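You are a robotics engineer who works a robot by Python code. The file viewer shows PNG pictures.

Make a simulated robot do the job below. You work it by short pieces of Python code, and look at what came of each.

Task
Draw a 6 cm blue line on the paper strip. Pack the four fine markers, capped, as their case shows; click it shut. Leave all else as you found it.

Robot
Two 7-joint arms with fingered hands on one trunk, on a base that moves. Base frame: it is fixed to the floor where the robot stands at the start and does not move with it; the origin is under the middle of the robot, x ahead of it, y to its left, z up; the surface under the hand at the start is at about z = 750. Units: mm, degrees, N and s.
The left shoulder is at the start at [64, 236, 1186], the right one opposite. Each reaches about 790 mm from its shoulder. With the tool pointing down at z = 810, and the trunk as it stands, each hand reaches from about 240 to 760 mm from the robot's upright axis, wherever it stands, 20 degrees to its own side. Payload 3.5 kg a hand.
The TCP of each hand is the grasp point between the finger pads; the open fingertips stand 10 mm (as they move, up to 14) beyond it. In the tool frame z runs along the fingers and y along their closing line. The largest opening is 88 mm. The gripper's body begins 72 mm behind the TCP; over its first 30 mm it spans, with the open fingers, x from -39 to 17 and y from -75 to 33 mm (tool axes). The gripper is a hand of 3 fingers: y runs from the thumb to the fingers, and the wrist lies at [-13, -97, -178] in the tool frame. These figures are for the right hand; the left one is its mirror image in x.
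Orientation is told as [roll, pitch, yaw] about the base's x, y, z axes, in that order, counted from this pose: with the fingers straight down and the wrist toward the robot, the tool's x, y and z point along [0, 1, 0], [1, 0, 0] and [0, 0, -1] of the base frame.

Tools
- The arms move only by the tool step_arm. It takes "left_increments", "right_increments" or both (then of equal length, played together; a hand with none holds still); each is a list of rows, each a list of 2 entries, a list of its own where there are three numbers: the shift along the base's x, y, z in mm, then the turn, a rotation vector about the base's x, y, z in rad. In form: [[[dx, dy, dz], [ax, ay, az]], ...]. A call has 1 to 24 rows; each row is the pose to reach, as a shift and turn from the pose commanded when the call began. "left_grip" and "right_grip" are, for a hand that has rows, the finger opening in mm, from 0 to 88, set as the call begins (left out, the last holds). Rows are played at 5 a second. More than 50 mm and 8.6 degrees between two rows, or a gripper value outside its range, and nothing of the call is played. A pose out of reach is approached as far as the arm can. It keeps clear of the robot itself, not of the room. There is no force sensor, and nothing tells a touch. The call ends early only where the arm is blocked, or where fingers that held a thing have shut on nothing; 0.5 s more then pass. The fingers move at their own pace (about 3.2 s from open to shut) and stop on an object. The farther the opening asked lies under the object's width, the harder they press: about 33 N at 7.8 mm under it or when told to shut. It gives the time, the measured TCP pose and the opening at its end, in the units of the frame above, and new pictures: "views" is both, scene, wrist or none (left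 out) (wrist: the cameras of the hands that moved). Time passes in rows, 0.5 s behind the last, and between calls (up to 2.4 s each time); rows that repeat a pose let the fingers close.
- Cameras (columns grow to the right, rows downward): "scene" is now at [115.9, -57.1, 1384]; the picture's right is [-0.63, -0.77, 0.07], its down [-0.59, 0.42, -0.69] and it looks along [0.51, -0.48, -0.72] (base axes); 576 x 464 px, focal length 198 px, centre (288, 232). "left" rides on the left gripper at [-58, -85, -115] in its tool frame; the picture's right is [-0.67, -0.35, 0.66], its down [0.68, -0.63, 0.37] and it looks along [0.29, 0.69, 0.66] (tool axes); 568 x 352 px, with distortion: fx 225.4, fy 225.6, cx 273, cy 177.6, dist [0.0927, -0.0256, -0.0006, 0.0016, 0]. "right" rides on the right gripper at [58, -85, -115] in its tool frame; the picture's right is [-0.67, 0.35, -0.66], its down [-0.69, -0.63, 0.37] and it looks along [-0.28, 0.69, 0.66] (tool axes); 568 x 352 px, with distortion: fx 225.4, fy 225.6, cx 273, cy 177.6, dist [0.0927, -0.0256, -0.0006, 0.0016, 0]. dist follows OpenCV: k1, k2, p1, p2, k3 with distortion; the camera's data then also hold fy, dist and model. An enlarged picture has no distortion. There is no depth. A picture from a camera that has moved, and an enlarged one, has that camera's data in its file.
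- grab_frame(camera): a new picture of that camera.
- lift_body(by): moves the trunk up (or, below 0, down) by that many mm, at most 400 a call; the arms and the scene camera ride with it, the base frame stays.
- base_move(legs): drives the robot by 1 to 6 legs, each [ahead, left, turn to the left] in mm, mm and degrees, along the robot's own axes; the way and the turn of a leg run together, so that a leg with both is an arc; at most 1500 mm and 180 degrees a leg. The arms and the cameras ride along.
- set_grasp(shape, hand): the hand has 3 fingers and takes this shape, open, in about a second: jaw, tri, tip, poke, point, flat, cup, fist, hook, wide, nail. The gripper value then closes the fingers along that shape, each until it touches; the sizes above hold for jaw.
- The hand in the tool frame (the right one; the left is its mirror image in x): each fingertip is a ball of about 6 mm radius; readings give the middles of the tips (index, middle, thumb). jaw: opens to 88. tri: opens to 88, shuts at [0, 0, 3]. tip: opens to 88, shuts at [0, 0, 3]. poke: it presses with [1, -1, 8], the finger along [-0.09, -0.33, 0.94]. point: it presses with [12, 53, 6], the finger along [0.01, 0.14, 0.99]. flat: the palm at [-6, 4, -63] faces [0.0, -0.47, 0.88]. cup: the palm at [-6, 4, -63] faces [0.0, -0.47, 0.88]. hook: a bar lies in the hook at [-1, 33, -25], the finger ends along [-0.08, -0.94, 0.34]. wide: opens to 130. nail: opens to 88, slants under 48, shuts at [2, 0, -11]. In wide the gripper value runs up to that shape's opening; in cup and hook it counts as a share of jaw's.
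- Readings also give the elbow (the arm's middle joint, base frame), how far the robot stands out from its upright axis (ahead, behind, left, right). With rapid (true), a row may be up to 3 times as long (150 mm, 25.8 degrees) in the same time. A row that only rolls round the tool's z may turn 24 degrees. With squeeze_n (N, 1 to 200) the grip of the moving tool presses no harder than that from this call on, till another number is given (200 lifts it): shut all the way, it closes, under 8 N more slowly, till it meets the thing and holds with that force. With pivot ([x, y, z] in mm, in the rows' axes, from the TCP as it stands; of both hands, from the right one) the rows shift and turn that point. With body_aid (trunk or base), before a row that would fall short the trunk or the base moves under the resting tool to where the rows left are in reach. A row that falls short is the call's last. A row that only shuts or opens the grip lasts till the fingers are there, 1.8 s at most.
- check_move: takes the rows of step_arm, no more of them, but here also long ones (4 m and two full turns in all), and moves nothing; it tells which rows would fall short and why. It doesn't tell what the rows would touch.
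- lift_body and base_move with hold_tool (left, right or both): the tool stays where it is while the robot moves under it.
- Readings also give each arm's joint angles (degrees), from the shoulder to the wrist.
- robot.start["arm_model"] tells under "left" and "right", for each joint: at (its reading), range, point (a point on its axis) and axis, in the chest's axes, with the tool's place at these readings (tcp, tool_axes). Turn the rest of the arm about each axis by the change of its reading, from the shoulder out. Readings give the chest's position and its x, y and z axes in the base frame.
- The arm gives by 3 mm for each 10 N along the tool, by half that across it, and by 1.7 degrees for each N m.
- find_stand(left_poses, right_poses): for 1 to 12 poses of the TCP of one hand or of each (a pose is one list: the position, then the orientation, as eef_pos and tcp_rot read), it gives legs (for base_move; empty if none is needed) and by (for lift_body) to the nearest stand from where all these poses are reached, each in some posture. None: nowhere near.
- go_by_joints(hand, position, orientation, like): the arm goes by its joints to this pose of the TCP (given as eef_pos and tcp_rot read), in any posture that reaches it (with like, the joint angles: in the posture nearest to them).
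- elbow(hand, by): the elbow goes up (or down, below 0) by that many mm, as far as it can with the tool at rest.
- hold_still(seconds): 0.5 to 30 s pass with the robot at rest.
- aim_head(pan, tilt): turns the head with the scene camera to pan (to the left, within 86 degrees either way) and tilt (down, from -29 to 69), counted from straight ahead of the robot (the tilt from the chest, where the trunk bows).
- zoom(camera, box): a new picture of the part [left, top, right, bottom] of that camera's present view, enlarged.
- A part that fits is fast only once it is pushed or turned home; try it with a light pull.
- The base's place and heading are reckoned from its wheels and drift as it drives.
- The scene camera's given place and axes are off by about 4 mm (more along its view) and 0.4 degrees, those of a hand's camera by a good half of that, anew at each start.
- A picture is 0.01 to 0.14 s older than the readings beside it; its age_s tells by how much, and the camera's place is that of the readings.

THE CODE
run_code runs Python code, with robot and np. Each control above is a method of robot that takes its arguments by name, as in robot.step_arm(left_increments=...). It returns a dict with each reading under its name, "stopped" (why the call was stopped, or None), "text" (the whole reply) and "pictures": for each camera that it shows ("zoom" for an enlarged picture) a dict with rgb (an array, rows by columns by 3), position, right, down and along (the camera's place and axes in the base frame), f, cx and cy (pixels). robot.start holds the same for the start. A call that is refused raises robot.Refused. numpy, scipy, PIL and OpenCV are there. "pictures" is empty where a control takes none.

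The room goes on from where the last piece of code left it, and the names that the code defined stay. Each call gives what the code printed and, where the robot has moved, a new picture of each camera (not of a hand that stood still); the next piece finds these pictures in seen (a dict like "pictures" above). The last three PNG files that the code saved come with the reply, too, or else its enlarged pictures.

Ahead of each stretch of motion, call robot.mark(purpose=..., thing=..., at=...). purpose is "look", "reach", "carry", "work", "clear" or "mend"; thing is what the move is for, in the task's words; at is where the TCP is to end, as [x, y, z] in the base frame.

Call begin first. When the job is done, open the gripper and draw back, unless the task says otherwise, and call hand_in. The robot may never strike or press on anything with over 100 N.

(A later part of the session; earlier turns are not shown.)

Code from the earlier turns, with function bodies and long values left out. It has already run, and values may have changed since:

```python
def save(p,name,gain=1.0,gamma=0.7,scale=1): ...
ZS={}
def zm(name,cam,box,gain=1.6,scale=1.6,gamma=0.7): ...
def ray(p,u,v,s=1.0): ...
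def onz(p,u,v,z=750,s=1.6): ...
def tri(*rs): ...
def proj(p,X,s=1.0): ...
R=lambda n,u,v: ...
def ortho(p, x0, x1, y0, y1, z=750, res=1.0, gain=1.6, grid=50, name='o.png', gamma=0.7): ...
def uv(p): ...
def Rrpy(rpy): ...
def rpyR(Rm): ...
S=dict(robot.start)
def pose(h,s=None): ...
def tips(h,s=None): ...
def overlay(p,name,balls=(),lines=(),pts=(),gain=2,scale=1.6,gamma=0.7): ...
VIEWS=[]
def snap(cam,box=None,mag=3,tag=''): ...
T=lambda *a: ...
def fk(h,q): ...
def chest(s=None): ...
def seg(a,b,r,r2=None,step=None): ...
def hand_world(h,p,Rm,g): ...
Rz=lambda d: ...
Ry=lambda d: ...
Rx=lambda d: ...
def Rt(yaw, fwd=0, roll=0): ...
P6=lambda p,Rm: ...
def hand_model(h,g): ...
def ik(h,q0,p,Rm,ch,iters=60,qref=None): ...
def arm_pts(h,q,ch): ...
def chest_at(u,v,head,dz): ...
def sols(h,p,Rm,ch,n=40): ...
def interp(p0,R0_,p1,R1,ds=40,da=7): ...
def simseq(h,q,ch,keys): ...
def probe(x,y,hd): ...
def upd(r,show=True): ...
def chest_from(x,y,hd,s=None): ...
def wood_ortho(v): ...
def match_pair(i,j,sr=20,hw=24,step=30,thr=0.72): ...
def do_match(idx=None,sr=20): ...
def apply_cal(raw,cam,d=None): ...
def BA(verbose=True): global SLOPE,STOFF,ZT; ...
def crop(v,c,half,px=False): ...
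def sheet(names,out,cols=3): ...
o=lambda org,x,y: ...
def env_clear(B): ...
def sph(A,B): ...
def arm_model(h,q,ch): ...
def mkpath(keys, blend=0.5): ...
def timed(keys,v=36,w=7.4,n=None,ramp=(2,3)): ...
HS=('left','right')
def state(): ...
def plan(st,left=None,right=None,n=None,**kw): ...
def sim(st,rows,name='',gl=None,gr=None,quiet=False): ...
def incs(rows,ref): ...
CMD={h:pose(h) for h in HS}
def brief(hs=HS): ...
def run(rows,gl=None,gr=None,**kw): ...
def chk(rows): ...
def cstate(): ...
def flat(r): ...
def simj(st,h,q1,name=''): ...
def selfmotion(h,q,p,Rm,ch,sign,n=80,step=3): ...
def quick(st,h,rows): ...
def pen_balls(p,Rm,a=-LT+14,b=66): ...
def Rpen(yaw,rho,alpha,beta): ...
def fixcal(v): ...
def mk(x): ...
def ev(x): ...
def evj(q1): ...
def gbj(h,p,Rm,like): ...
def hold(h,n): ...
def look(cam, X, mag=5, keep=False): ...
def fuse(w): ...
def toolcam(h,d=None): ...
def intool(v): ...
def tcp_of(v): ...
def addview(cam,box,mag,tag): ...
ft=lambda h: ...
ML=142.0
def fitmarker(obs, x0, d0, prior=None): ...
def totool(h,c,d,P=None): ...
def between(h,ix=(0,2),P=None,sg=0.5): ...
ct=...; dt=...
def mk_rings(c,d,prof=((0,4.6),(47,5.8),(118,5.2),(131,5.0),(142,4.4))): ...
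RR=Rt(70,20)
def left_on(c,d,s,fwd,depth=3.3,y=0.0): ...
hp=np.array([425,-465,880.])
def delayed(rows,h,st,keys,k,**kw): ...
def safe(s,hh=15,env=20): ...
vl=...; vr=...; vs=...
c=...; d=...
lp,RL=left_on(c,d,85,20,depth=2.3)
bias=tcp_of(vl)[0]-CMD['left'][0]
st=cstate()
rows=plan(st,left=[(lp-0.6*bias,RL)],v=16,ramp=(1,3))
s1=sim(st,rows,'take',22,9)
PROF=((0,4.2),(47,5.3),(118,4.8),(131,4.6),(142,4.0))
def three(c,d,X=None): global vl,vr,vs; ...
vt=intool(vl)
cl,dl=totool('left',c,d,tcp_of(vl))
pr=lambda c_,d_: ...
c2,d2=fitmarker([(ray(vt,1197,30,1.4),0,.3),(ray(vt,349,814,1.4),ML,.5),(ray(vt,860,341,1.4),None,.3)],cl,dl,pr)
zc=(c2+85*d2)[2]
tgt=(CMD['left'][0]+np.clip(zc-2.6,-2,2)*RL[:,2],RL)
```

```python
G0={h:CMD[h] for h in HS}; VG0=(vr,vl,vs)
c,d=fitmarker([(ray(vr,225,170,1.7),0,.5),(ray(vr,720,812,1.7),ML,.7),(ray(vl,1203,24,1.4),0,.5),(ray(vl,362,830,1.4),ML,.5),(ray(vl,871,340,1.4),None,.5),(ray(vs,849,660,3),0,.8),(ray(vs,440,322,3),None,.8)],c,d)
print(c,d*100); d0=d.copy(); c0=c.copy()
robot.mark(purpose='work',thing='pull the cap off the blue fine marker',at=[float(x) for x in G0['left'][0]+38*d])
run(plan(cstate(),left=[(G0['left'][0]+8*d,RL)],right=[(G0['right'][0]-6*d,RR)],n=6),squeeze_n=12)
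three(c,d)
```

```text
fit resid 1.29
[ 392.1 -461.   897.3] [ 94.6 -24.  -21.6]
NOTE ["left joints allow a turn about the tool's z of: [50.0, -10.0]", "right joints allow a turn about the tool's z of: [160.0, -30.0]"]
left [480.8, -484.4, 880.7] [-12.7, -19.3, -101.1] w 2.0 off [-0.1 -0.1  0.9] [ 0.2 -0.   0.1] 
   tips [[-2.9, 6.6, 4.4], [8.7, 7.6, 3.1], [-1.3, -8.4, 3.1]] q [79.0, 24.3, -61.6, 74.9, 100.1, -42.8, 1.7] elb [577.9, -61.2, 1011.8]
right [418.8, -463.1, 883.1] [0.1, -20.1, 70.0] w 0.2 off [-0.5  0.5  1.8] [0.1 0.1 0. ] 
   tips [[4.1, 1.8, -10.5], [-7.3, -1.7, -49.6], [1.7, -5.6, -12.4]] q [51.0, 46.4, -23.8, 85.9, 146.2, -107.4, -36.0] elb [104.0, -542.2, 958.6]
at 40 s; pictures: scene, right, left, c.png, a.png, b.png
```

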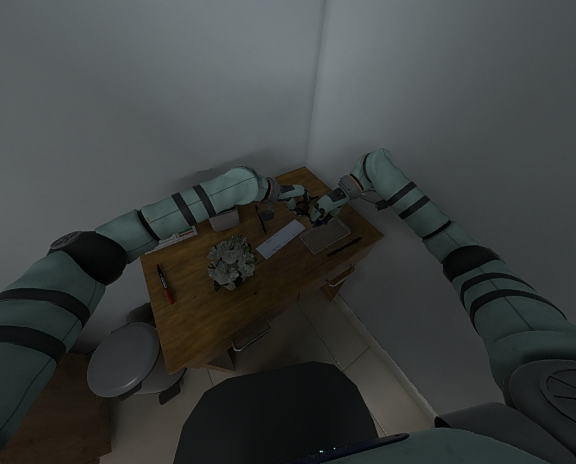

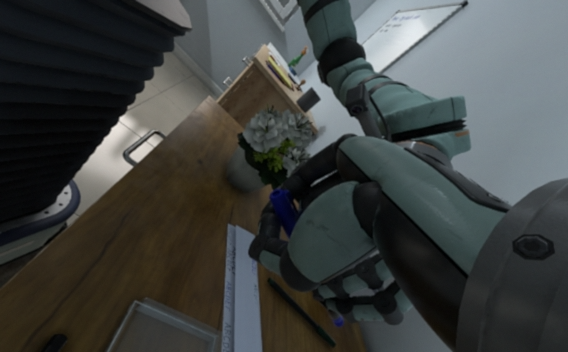

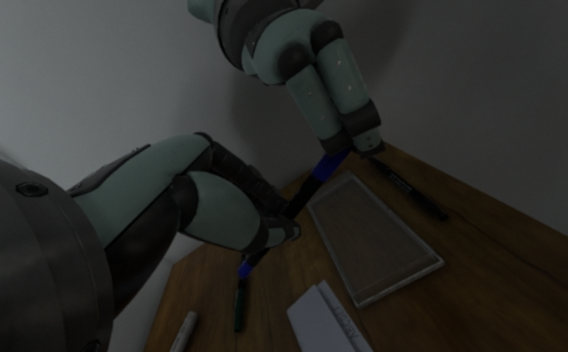

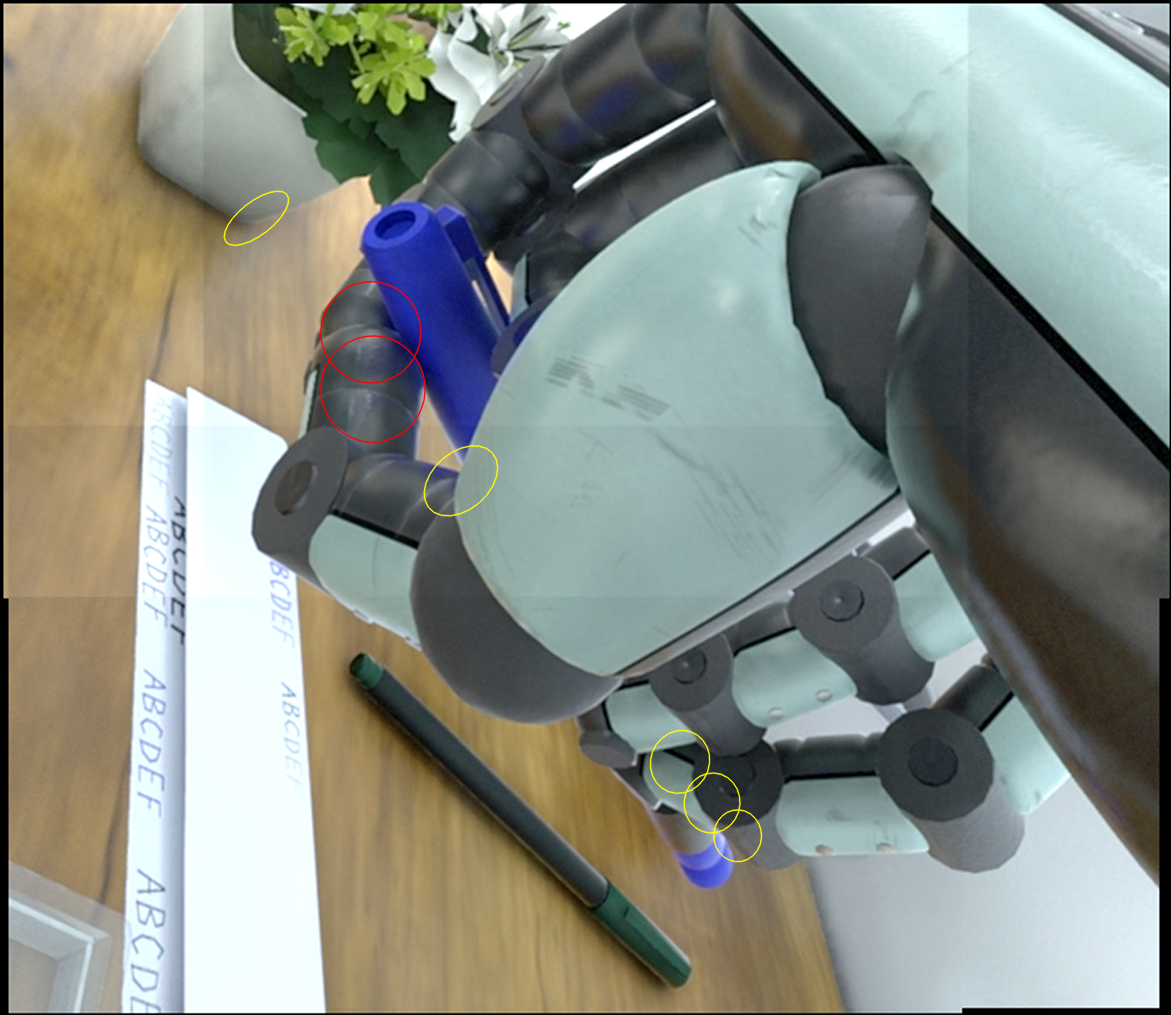

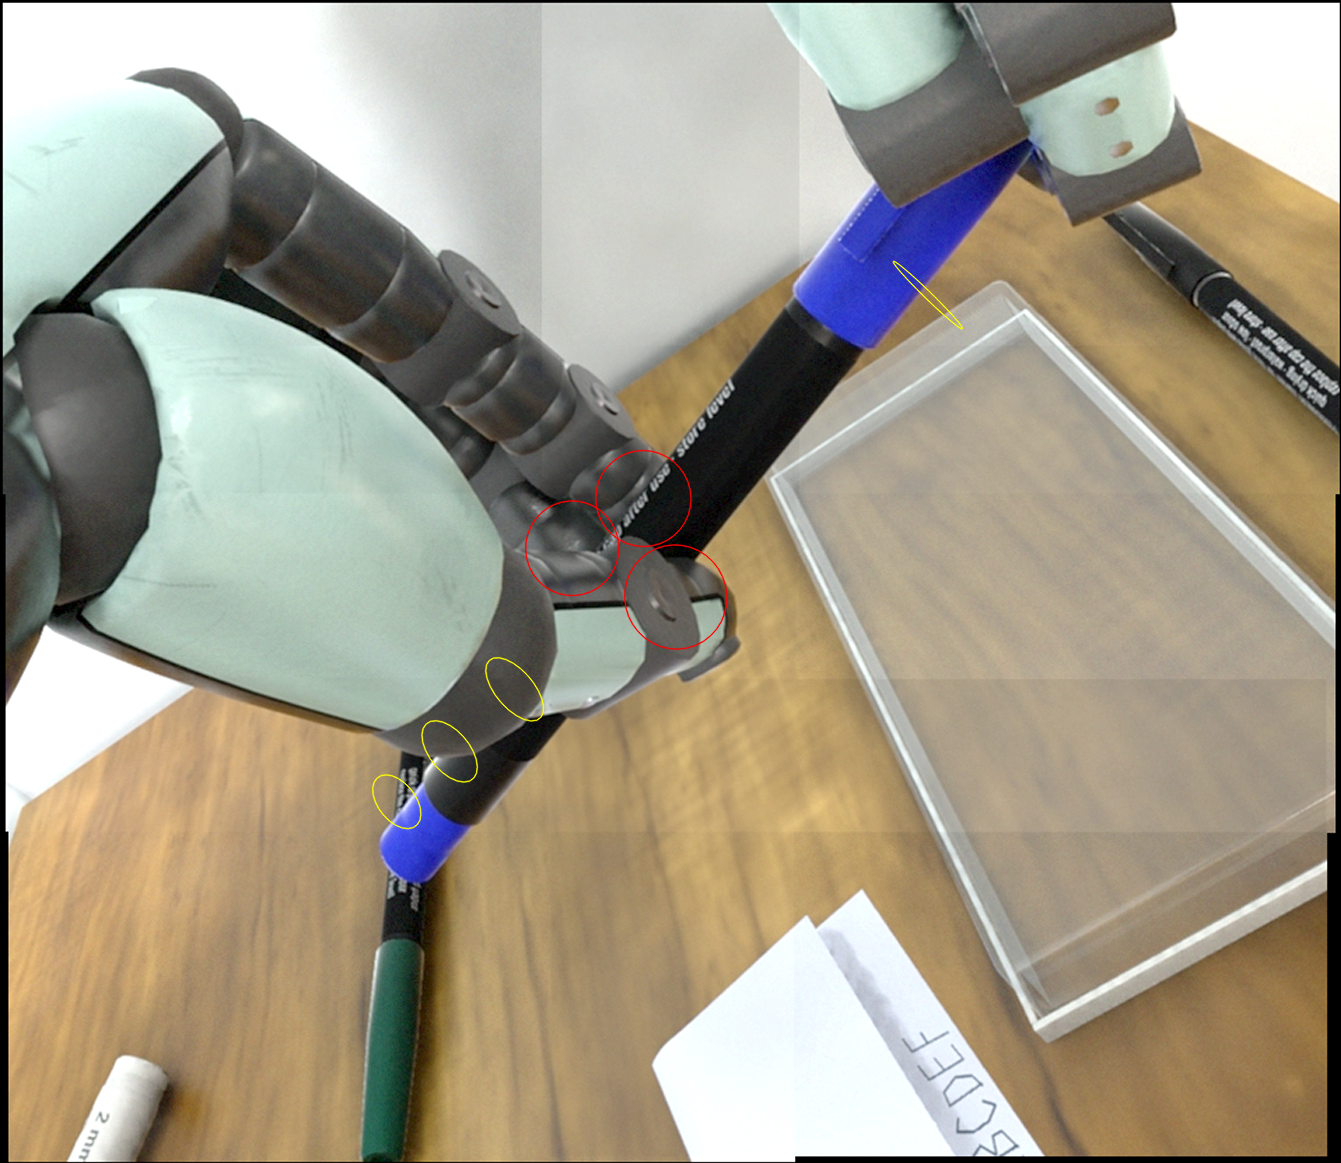

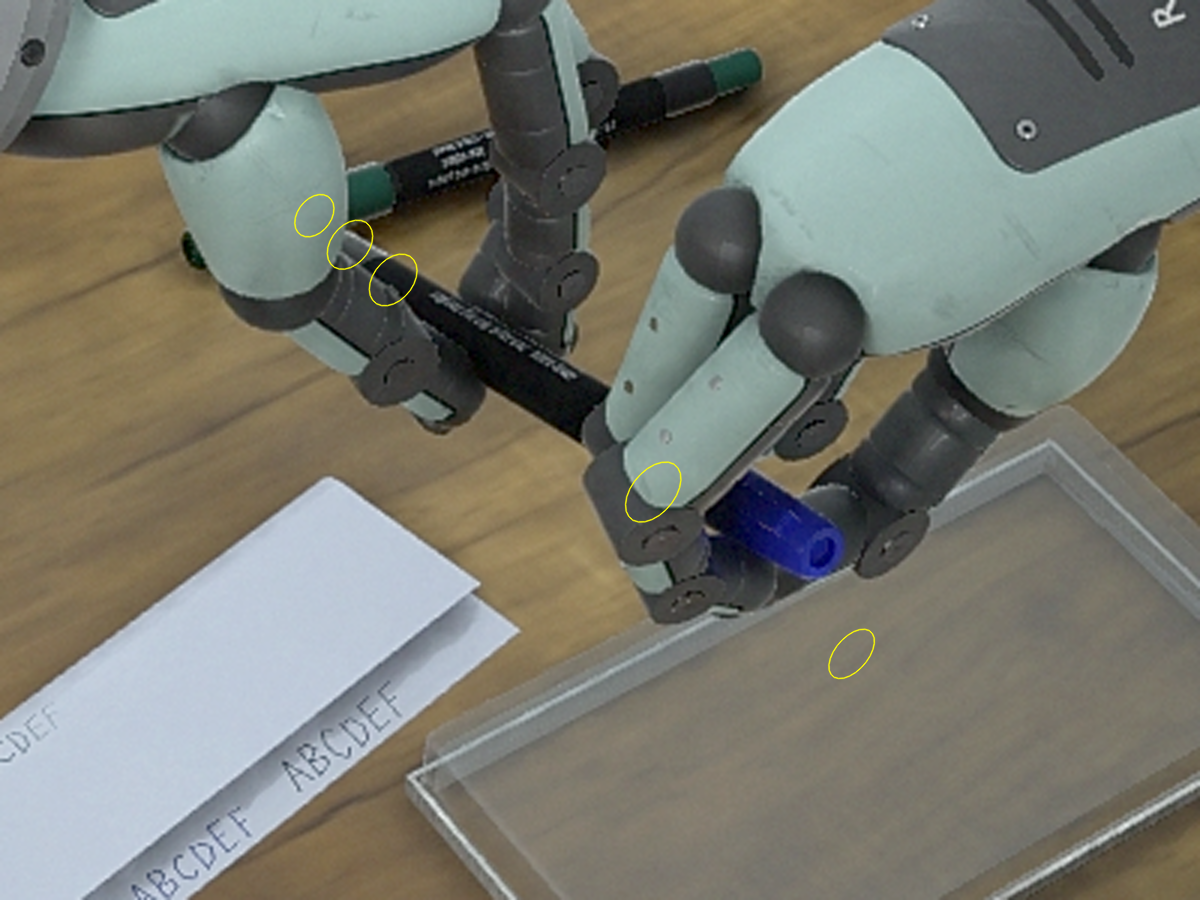

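```python
c,d=fitmarker([(ray(vr,396,227,1.7),0,.5),(ray(vr,706,864,1.7),ML,.6),(ray(vl,408,855,1.4),ML,.5),(ray(vl,834,314,1.4),47.5,.5),(ray(vs,822,548,3),0,.6),(ray(vs,540,385,3),None,.8)],c,d)
print(c,d*100)
for h,v_ in (('left',vl),('right',vr)):
    a,b=totool(h,c,d,tcp_of(v_)); print(h,a,b*100,[(((np.array(t)-a)@b).round(1),(np.array(t)-a-((np.array(t)-a)@b)*b).round(1)) for t in S[h+'_fingertips']])
a,b=totool('left',c0,d0,tcp_of(VG0[1])); print('before',a,b*100,[(((np.array(t)-a)@b).round(1),(np.array(t)-a-((np.array(t)-a)@b)*b).round(1)) for t in VG0[1]['S']['left_fingertips']])
def rad(r_):
    n=np.cross(r_[1],d); return ((c-r_[0])@n/np.linalg.norm(n)).round(1)
print('barrel',rad(ray(vl,789,305,1.4)),rad(ray(vl,862,351,1.4)),'cap',rad(ray(vl,793,290,1.4)),rad(ray(vl,877,343,1.4)))
overlay(vs,'b.png',balls=[(t,6) for h in HS for t in tips(h)],lines=mk_rings(c,d,PROF+((85,4.8),)),scale=3,gain=3)
v=addview('right',[0,0,230,290],2,'x'); VIEWS.pop(); ZS['trunk']=v; save(v,'a.png',2.5,0.6,2)
```

```text
fit resid 0.73
[ 402.6 -464.5  908.5] [ 90.7 -22.2 -35.8]
left [-84.6   5.1 -10.1] [98.7 -7.7 13.9] [(np.float64(82.6), array([0.2, 7.9, 3. ])), (np.float64(93.8), array([0.7, 9.7, 0.2])), (np.float64(85.1), array([-0.7, -6.9,  1.4]))]
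right [ 14.3   2.5 -26.3] [-92.9  -2.7  36.9] [(np.float64(15.3), array([ 4. , -0.3, 10.2])), (np.float64(11.6), array([-10.8,  -3.9, -27.6])), (np.float64(17.0), array([ 3.2, -7.6,  7.6]))]
before [-86.    0.3   1.6] [100.   -2.1   0.6] [(np.float64(77.9), array([0.2, 9.1, 1.7])), (np.float64(94.9), array([0.2, 9.5, 0.5])), (np.float64(84.8), array([-0.1, -6.9,  1. ]))]
barrel -4.7 4.8 cap -5.3 5.6
at 40 s; pictures: b.png, a.png
```

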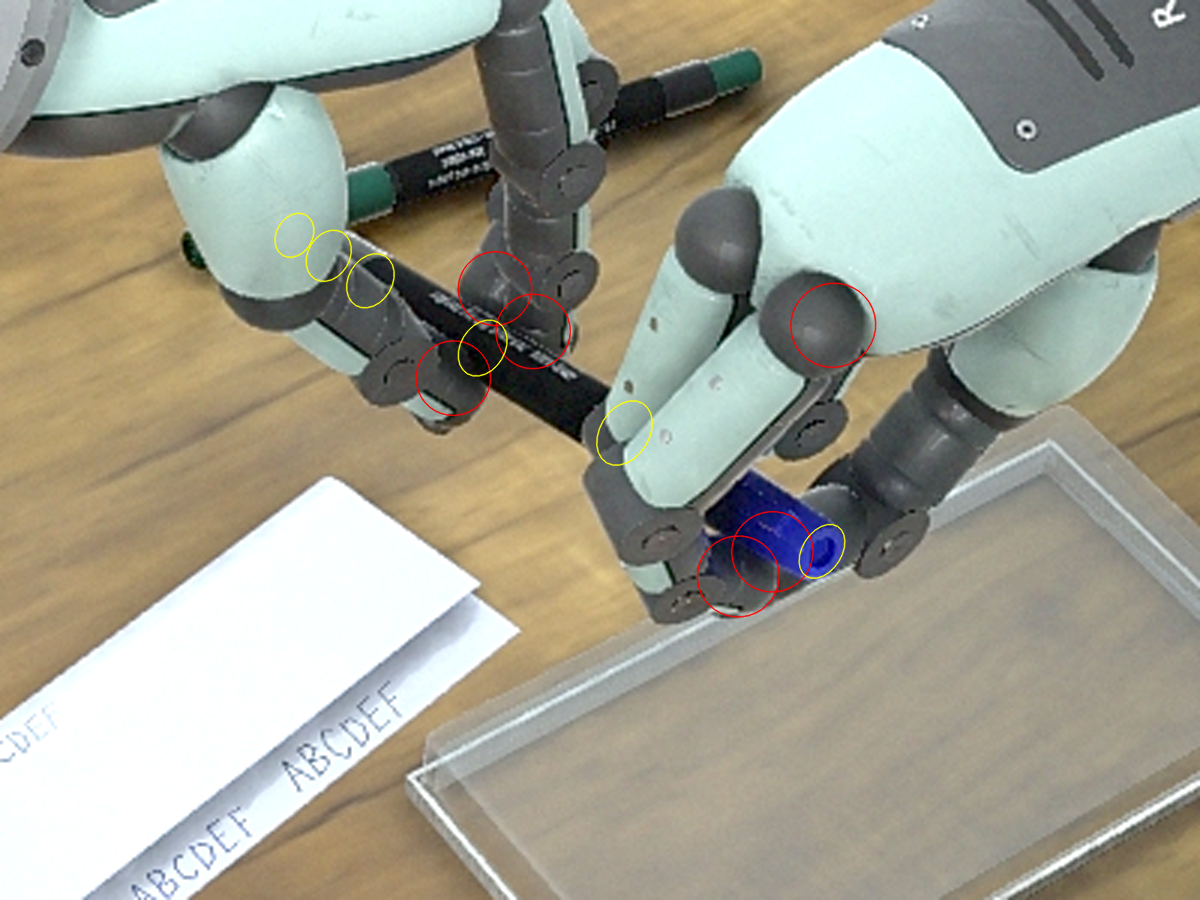

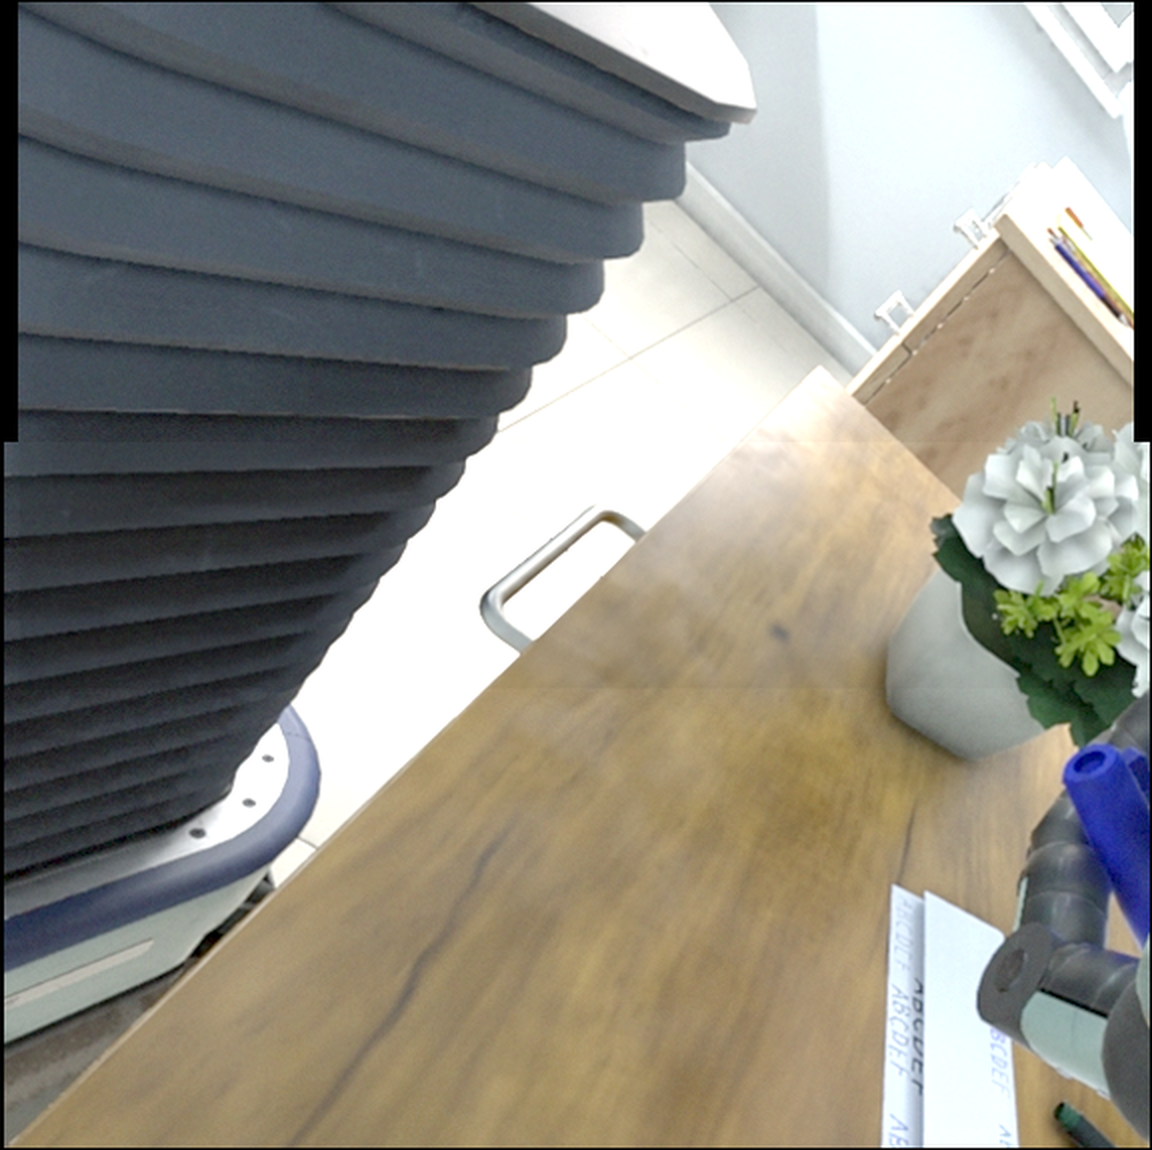

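```python
st=cstate(); p0=CMD['right'][0]
rows=plan(st,right=[(p0+6*RR[:,2]-3*d,RR),(p0+8*RR[:,2]-40*d,RR)],v=12,ramp=(3,1)); sim(st,rows,'back',10,40)
robot.mark(purpose='mend',thing='cap of the blue fine marker, grip anew with three fingers',at=[float(x) for x in c+27*d])
run(rows,gr=50)
upd(robot.set_grasp(shape='jaw',hand='right'),False); brief()
three(c,d)
```

```text
== back: 6 rows, hand-hand 34
  right err 0.1 dq 3 q [  45.   51.  -21.   95.  147. -106.  -35.] elb [  69. -549.  955.] {'rwall': 57}
NOTE ["right joints allow a turn about the tool's z of: [160.0, -30.0]"]
right [383.0, -450.8, 890.3] [0.1, -20.0, 69.7] w 49.9 off [-1.   1.3  2.2] [ 0.   0.1 -0.3] 
   tips [[-0.3, 31.1, -9.9], [-7.3, -2.5, -39.7], [-0.1, -31.3, -10.7]] q [45.2, 51.0, -21.3, 95.9, 147.1, -104.8, -34.2] elb [67.4, -551.6, 954.1]
left [480.7, -484.4, 880.7] [-12.6, -19.3, -101.1] w 2.2 off [-0.2 -0.1  0.9] [ 0.2 -0.1  0.2] 
   tips [[-2.9, 6.6, 4.4], [9.0, 8.5, 2.8], [0.8, -8.5, 2.7]] q [79.0, 24.3, -61.7, 74.9, 100.0, -42.7, 1.7] elb [577.9, -61.2, 1011.8]
right [383.0, -450.7, 890.3] [0.2, -20.0, 69.9] w 80.8 off [-1.   1.4  2.2] [ 0.1  0.2 -0. ] 
   tips [[5.3, 48.5, 2.5], [-9.5, 45.3, 4.0], [0.9, -48.9, 1.7]] q [45.2, 51.0, -21.3, 95.8, 147.2, -104.8, -34.2] elb [66.9, -553.3, 957.5]
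at 43 s; pictures: scene, right, c.png, a.png, b.png
```

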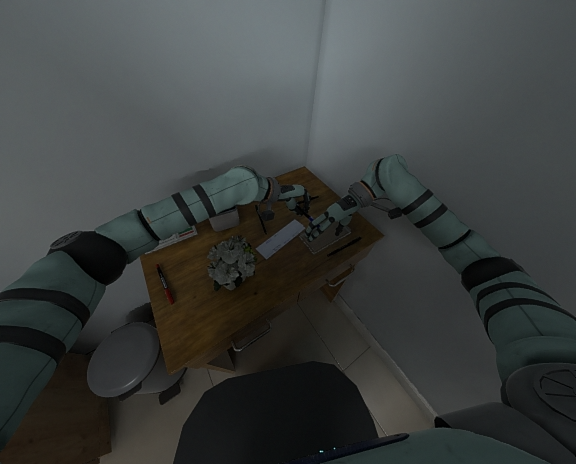

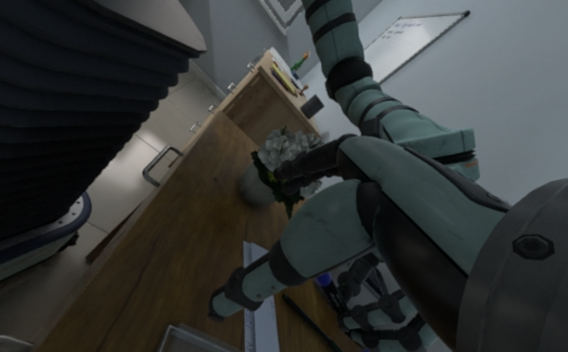

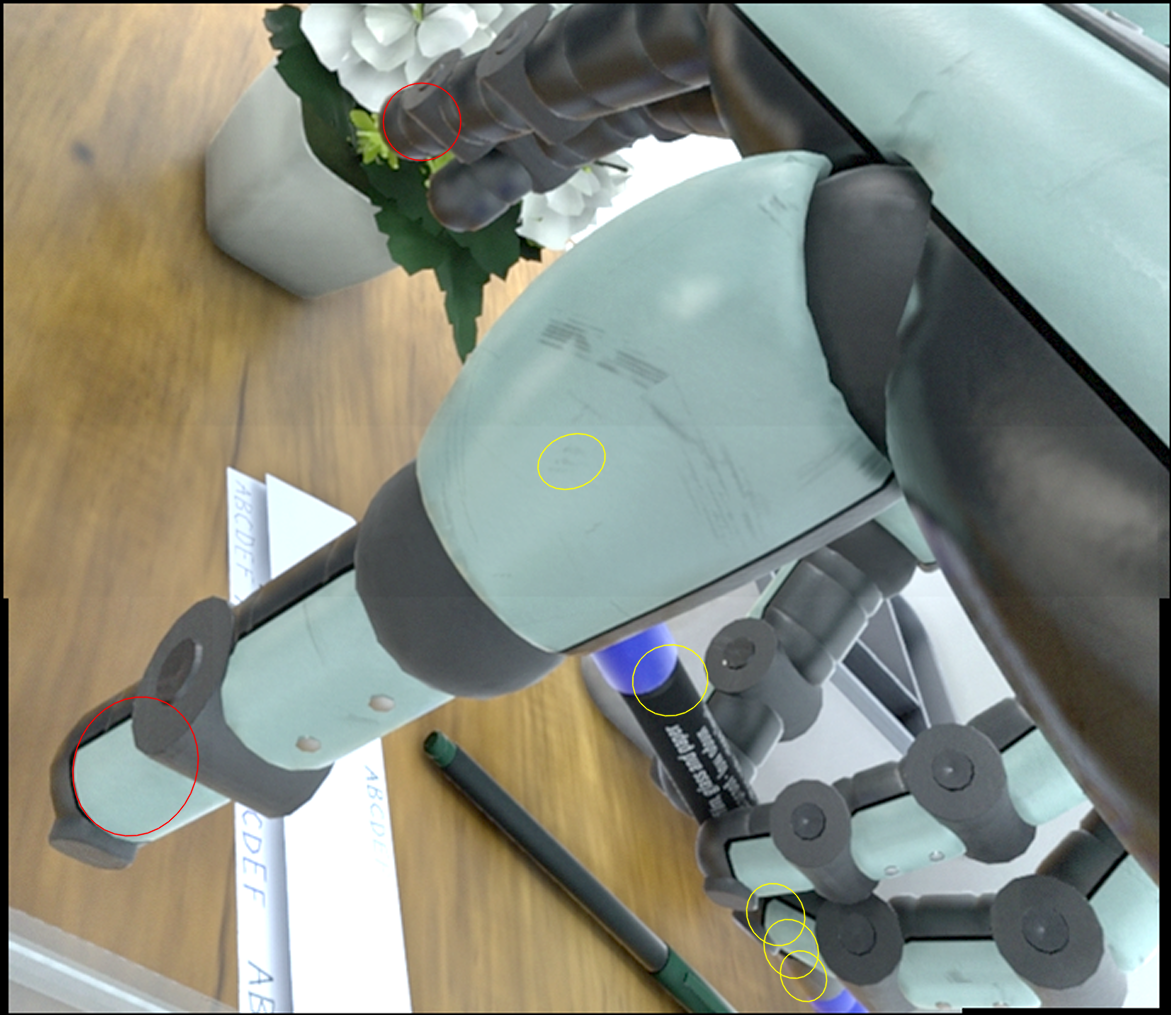

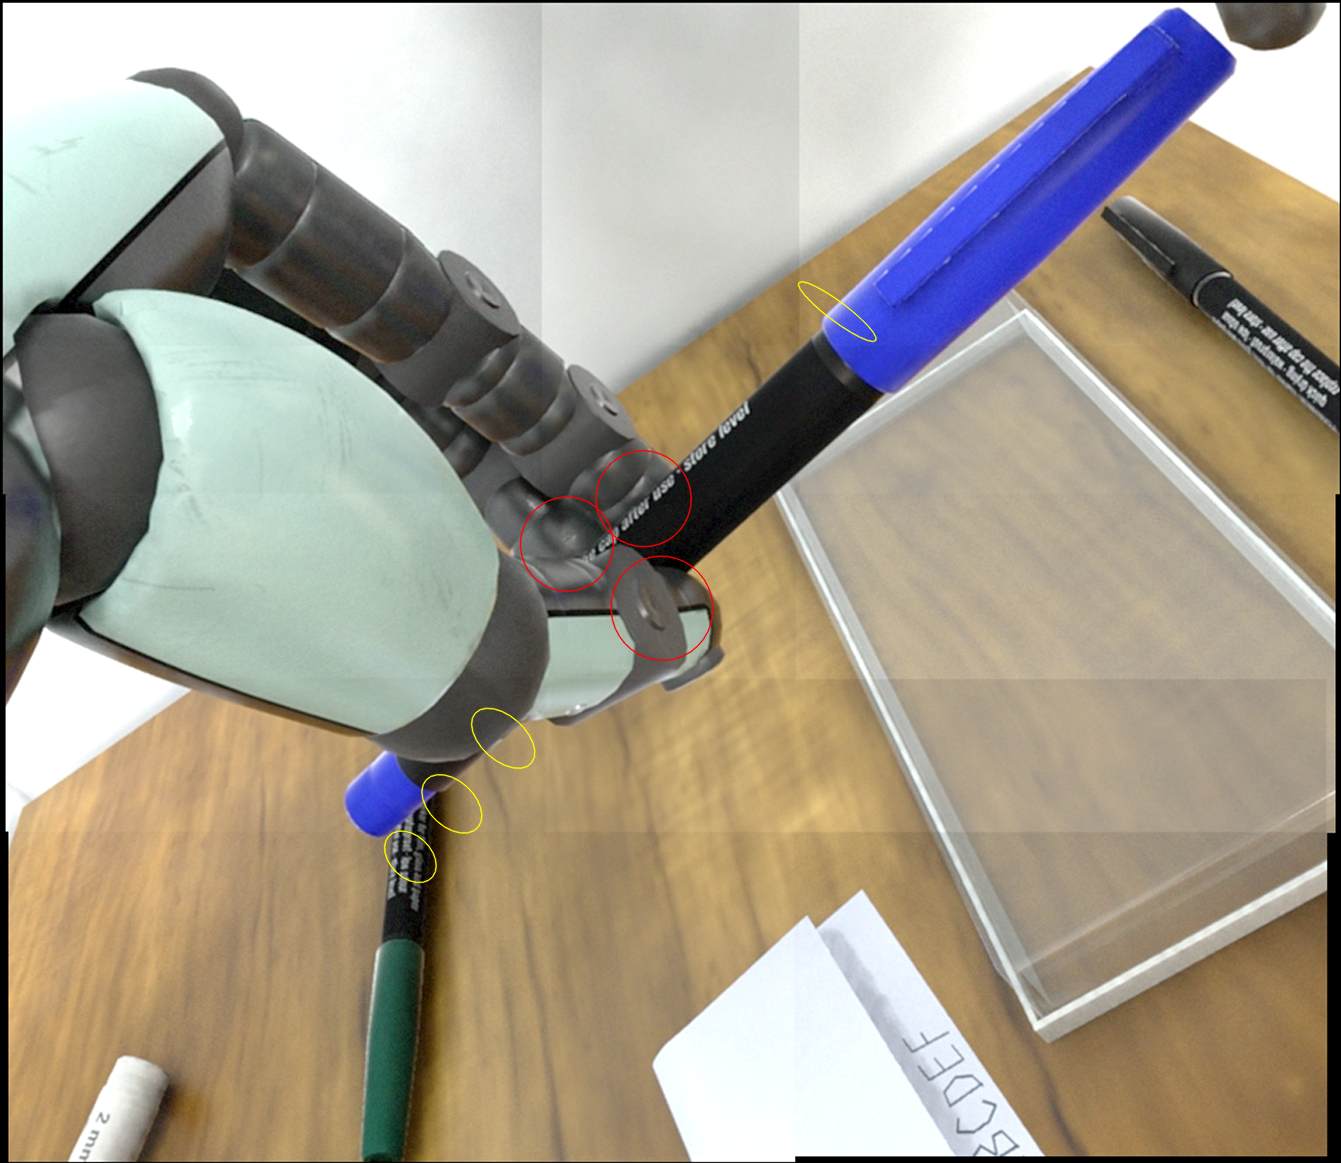

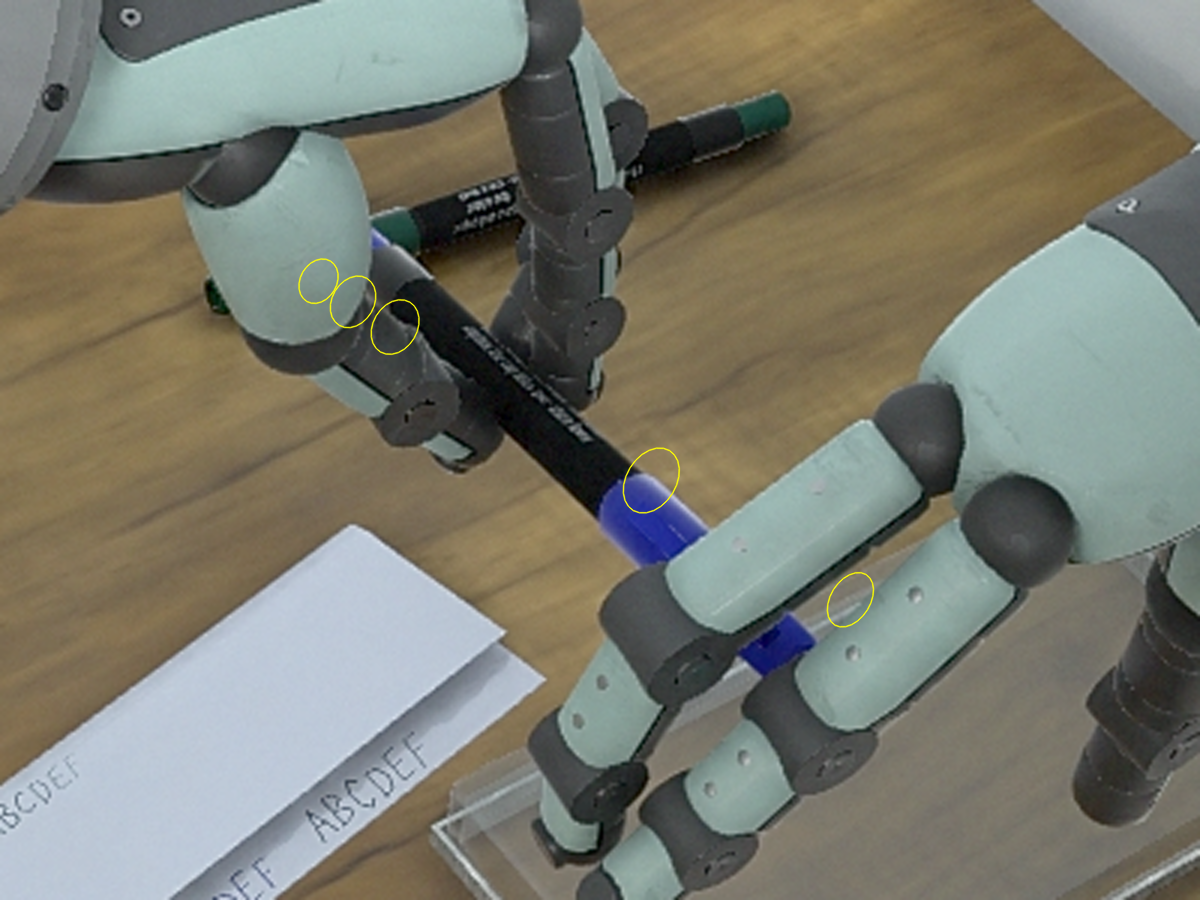

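```python
c,d=fitmarker([(ray(vr,638,658,1.7),47.5,.6),(ray(vr,728,815,1.7),None,.6),(ray(vr,840,1008,1.7),None,1),(ray(vl,1206,33,1.4),0,.4),(ray(vl,370,809,1.4),ML,.5),(ray(vl,860,356,1.4),47.5,.5),(ray(vs,628,505,3),47.5,.6),(ray(vs,780,648,3),None,.6),(ray(vs,412,298,3),None,.8)],c,d)
print(c,d*100)
def rel(h,v_,c,d):
    a,b=totool(h,c,d,tcp_of(v_)); print(h,a,b*100,[(float(((np.array(t)-a)@b).round(1)),(np.array(t)-a-((np.array(t)-a)@b)*b).round(1)) for t in S[h+'_fingertips']]); return a,b
rel('left',vl,c,d); rel('right',vr,c,d)
def right_on(c,d,s,fwd,depth=2.6):
    yaw=np.degrees(np.arctan2(d[0],-d[1])); roll=np.degrees(np.arcsin(-d[2]))
    Rm=Rt(yaw,fwd,roll); return c+s*d-depth*Rm[:,2],Rm
rp,RR=right_on(c,d,27,20); bias=tcp_of(vr)[0]-CMD['right'][0]; print(rp,rpyR(RR),bias)
st=cstate(); rows=plan(st,right=[(rp-0.6*bias,RR)],n=11); s1=sim(st,rows,'regrip',10,20)
if chk(rows) and safe(s1,10):
    robot.mark(purpose='mend',thing='cap of the blue fine marker, grip anew with three fingers',at=[float(x) for x in rp])
    run(rows,gr=20); three(c,d); rel('right',vr,c,d)
```

```text
fit resid 2.68
[ 404.  -455.8  900. ] [ 90.5 -33.3 -26.3]
left [-83.8  -6.1  -5.1] [99.5  5.7  8.3] [(82.0, array([-0.7,  8. ,  2.7])), (93.8, array([-0.5,  9.2,  0.2])), (84.6, array([ 0.3, -7.2,  0.8]))]
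right [-22.1   6.6  -8.8] [-96.6  -9.1  24.3] [(-27.5, array([ 0.8, 39.4, 18. ])), (-12.6, array([ 0.5, 37.5, 15.9])), (-14.6, array([  8.9, -56.8,  14.1]))]
[ 428.7 -465.8  895.2] [ 16.1 -19.3  64.3] [-1.9  1.   1.4]
== regrip: 11 rows, hand-hand 10
  right err 0.2 dq 3 q [  62.   45.  -34.   71.  158. -116.  -26.] elb [ 146. -549.  990.] {'rwall': 57}
every row is in reach
NOTE ["right joints allow a turn about the tool's z of: [200.0, -10.0]"]
right [429.1, -465.2, 895.0] [15.9, -19.4, 64.6] w 17.6 off [-0.7  1.2  0.6] [ 0.  -0.3  0.2] 
   tips [[4.5, 15.8, 2.5], [-9.5, 15.9, 4.4], [-0.6, -15.2, 2.9]] q [61.6, 45.5, -34.0, 73.0, 157.9, -115.4, -25.3] elb [141.7, -550.0, 989.5]
right [26.6 -0.3  2.8] [-100.    -0.6    0.2] [(22.0, array([-0.1, 16.3, -0.4])), (36.0, array([-0.1, 16.4,  1.5])), (27.3, array([  0.1, -14.7,   0. ]))]
at 46 s; pictures: scene, right, c.png, a.png, b.png
```

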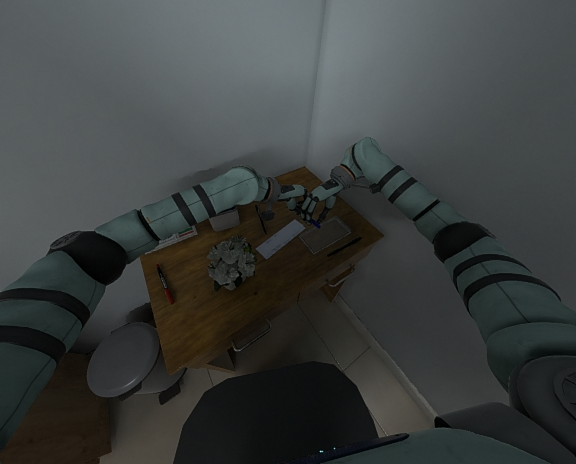

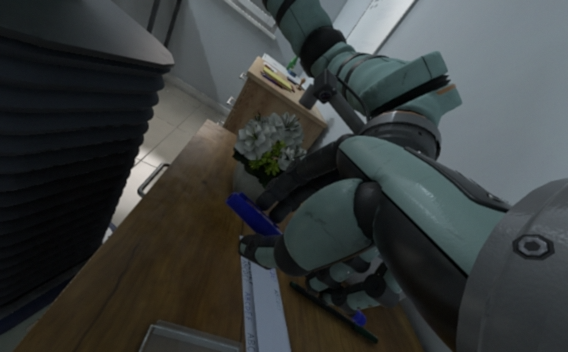

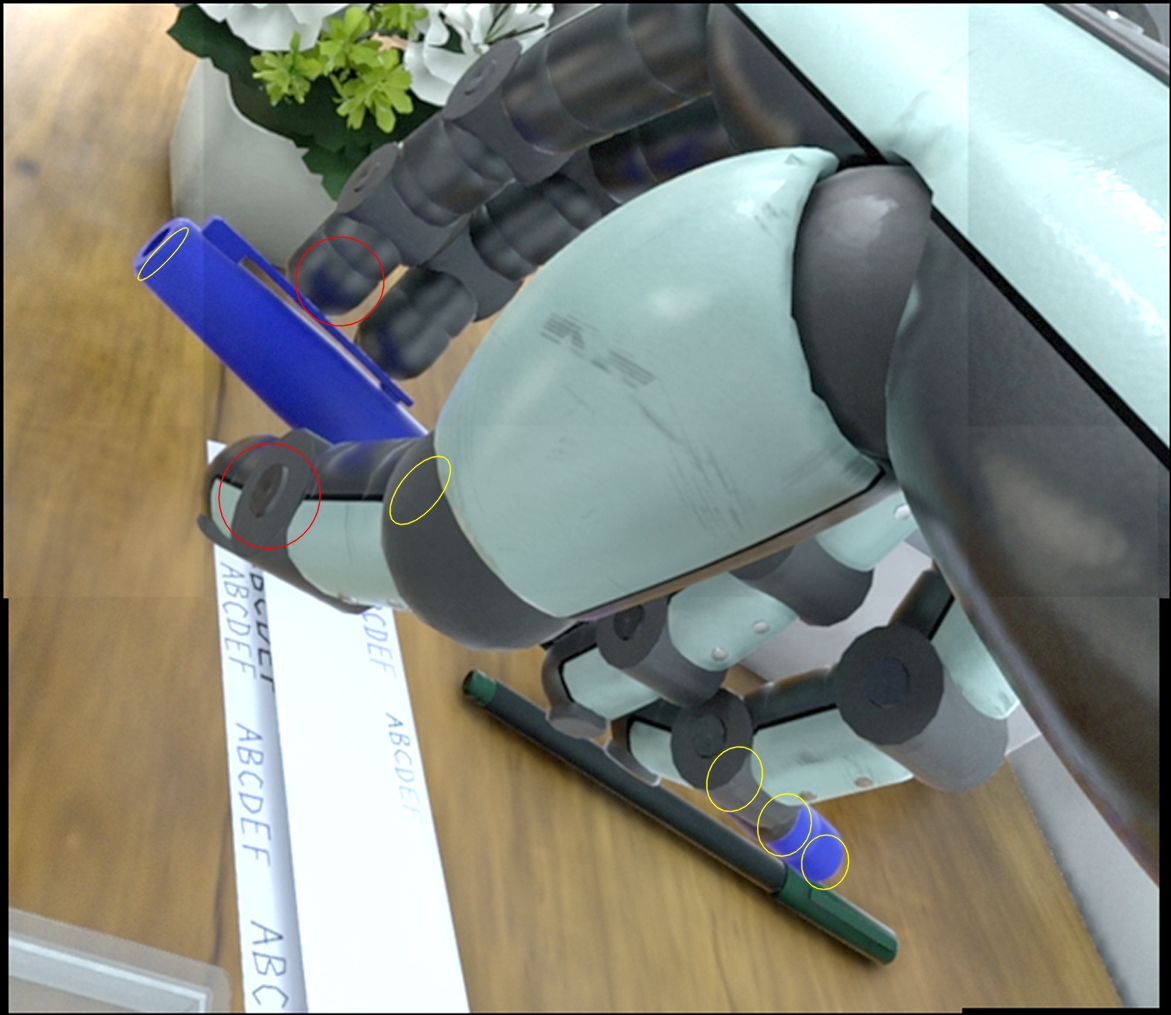

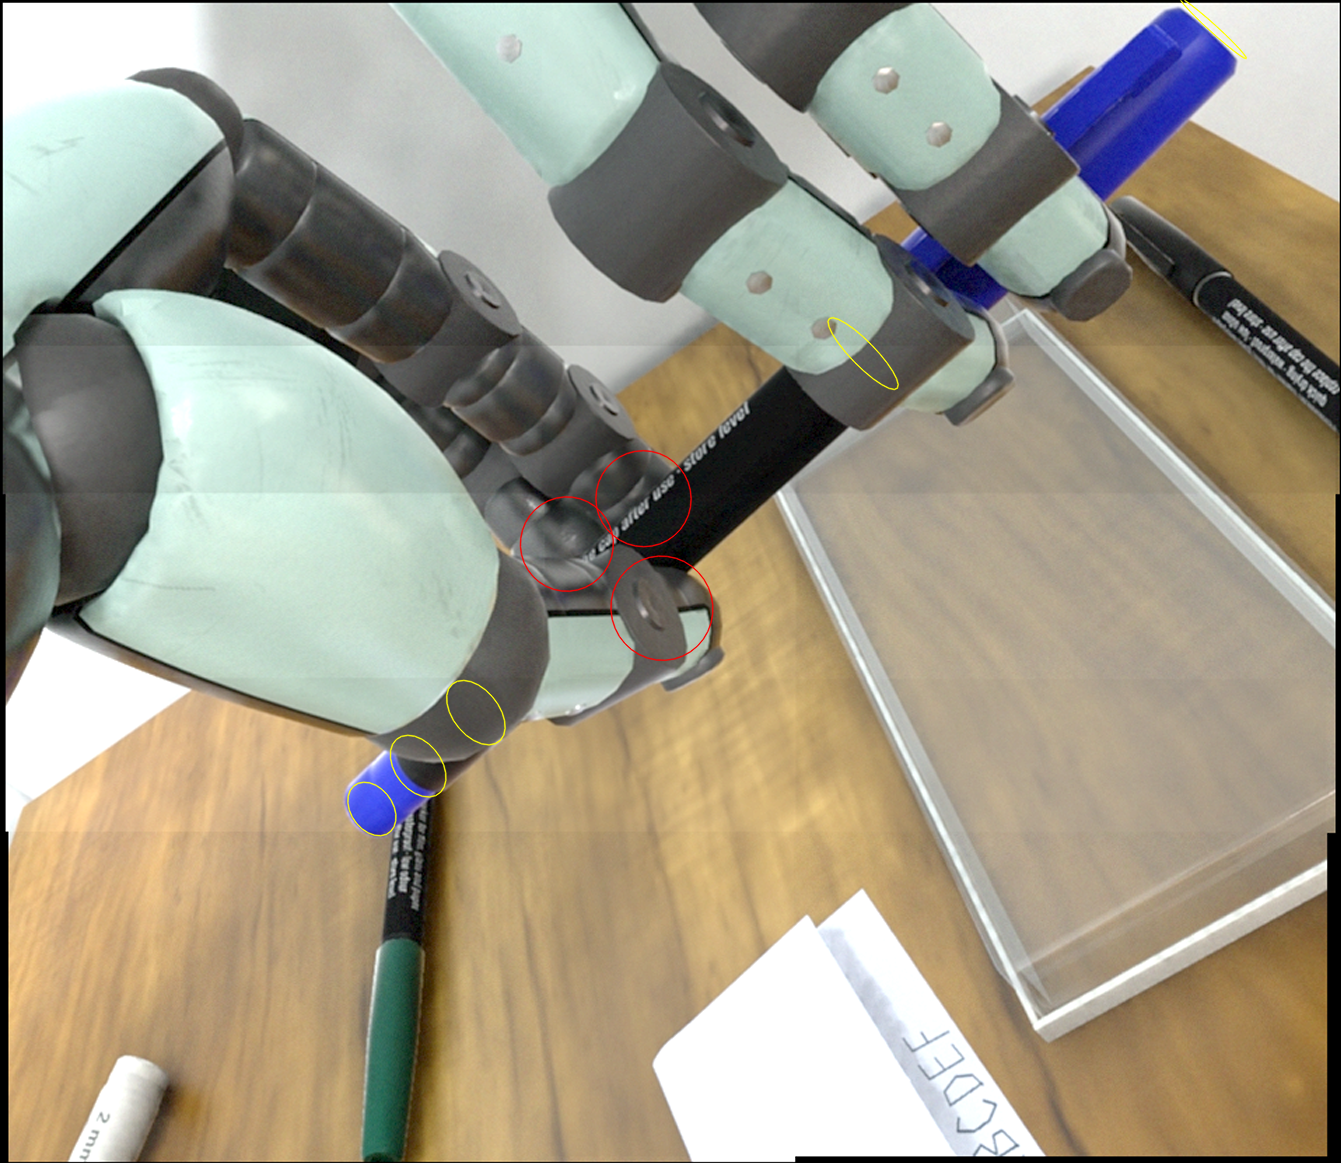

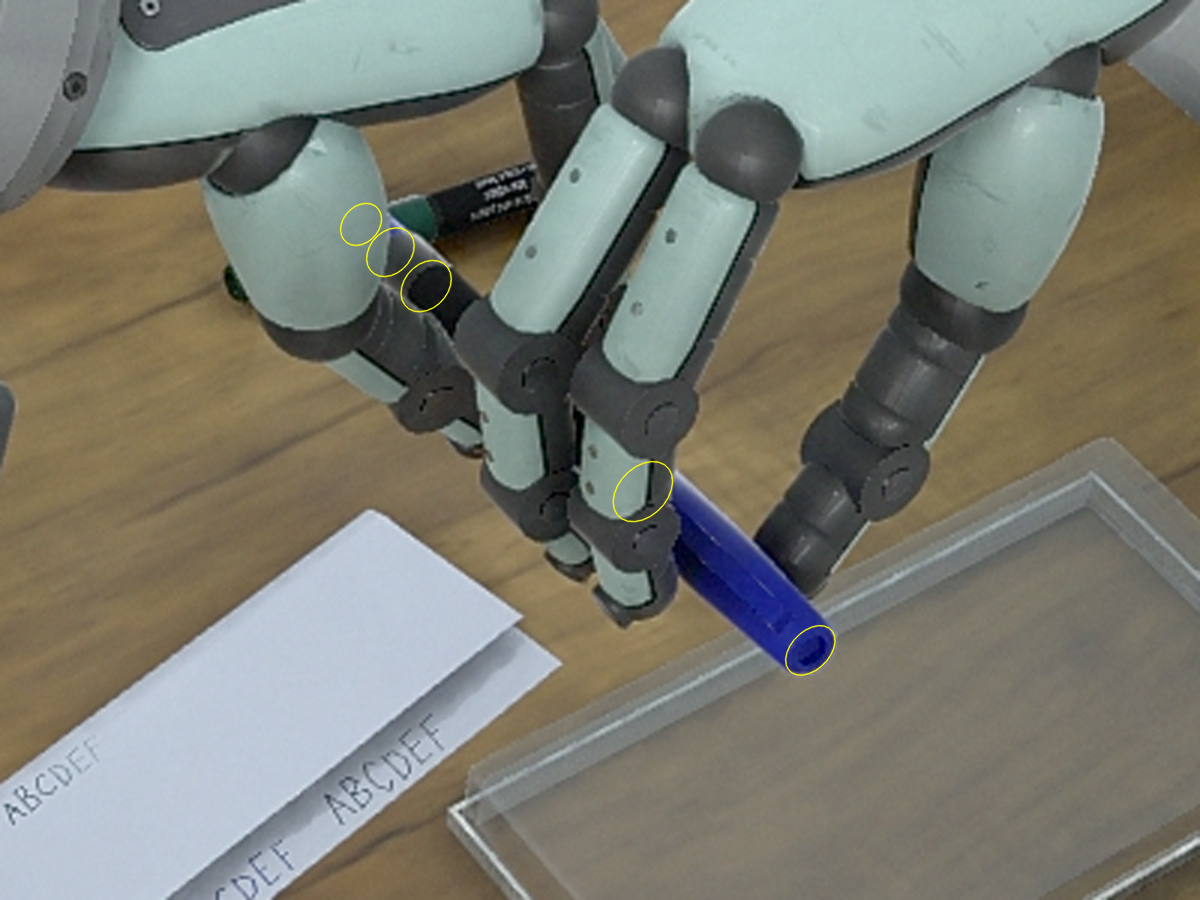

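```python
run(hold('right',2),gr=0,squeeze_n=24)
t_=np.array(S['right_fingertips'])
if t_[0,1]-t_[2,1]>14:
    run(hold('left',1),squeeze_n=24); brief(['right'])
three(c,d)
```

```text
NOTE ["right joints allow a turn about the tool's z of: [200.0, -10.0]"]
right [428.8, -465.1, 894.6] [15.9, -19.4, 64.5] w 4.0 off [-1.   1.3  0.2] [ 0.  -0.3  0.1] 
   tips [[4.0, 4.9, 1.9], [-9.6, 3.4, 0.4], [-0.6, 0.0, -1.0]] q [61.5, 45.6, -33.9, 73.1, 157.8, -115.3, -25.3] elb [141.7, -550.0, 989.5]
at 47 s; pictures: scene, right, c.png, a.png, b.png
```

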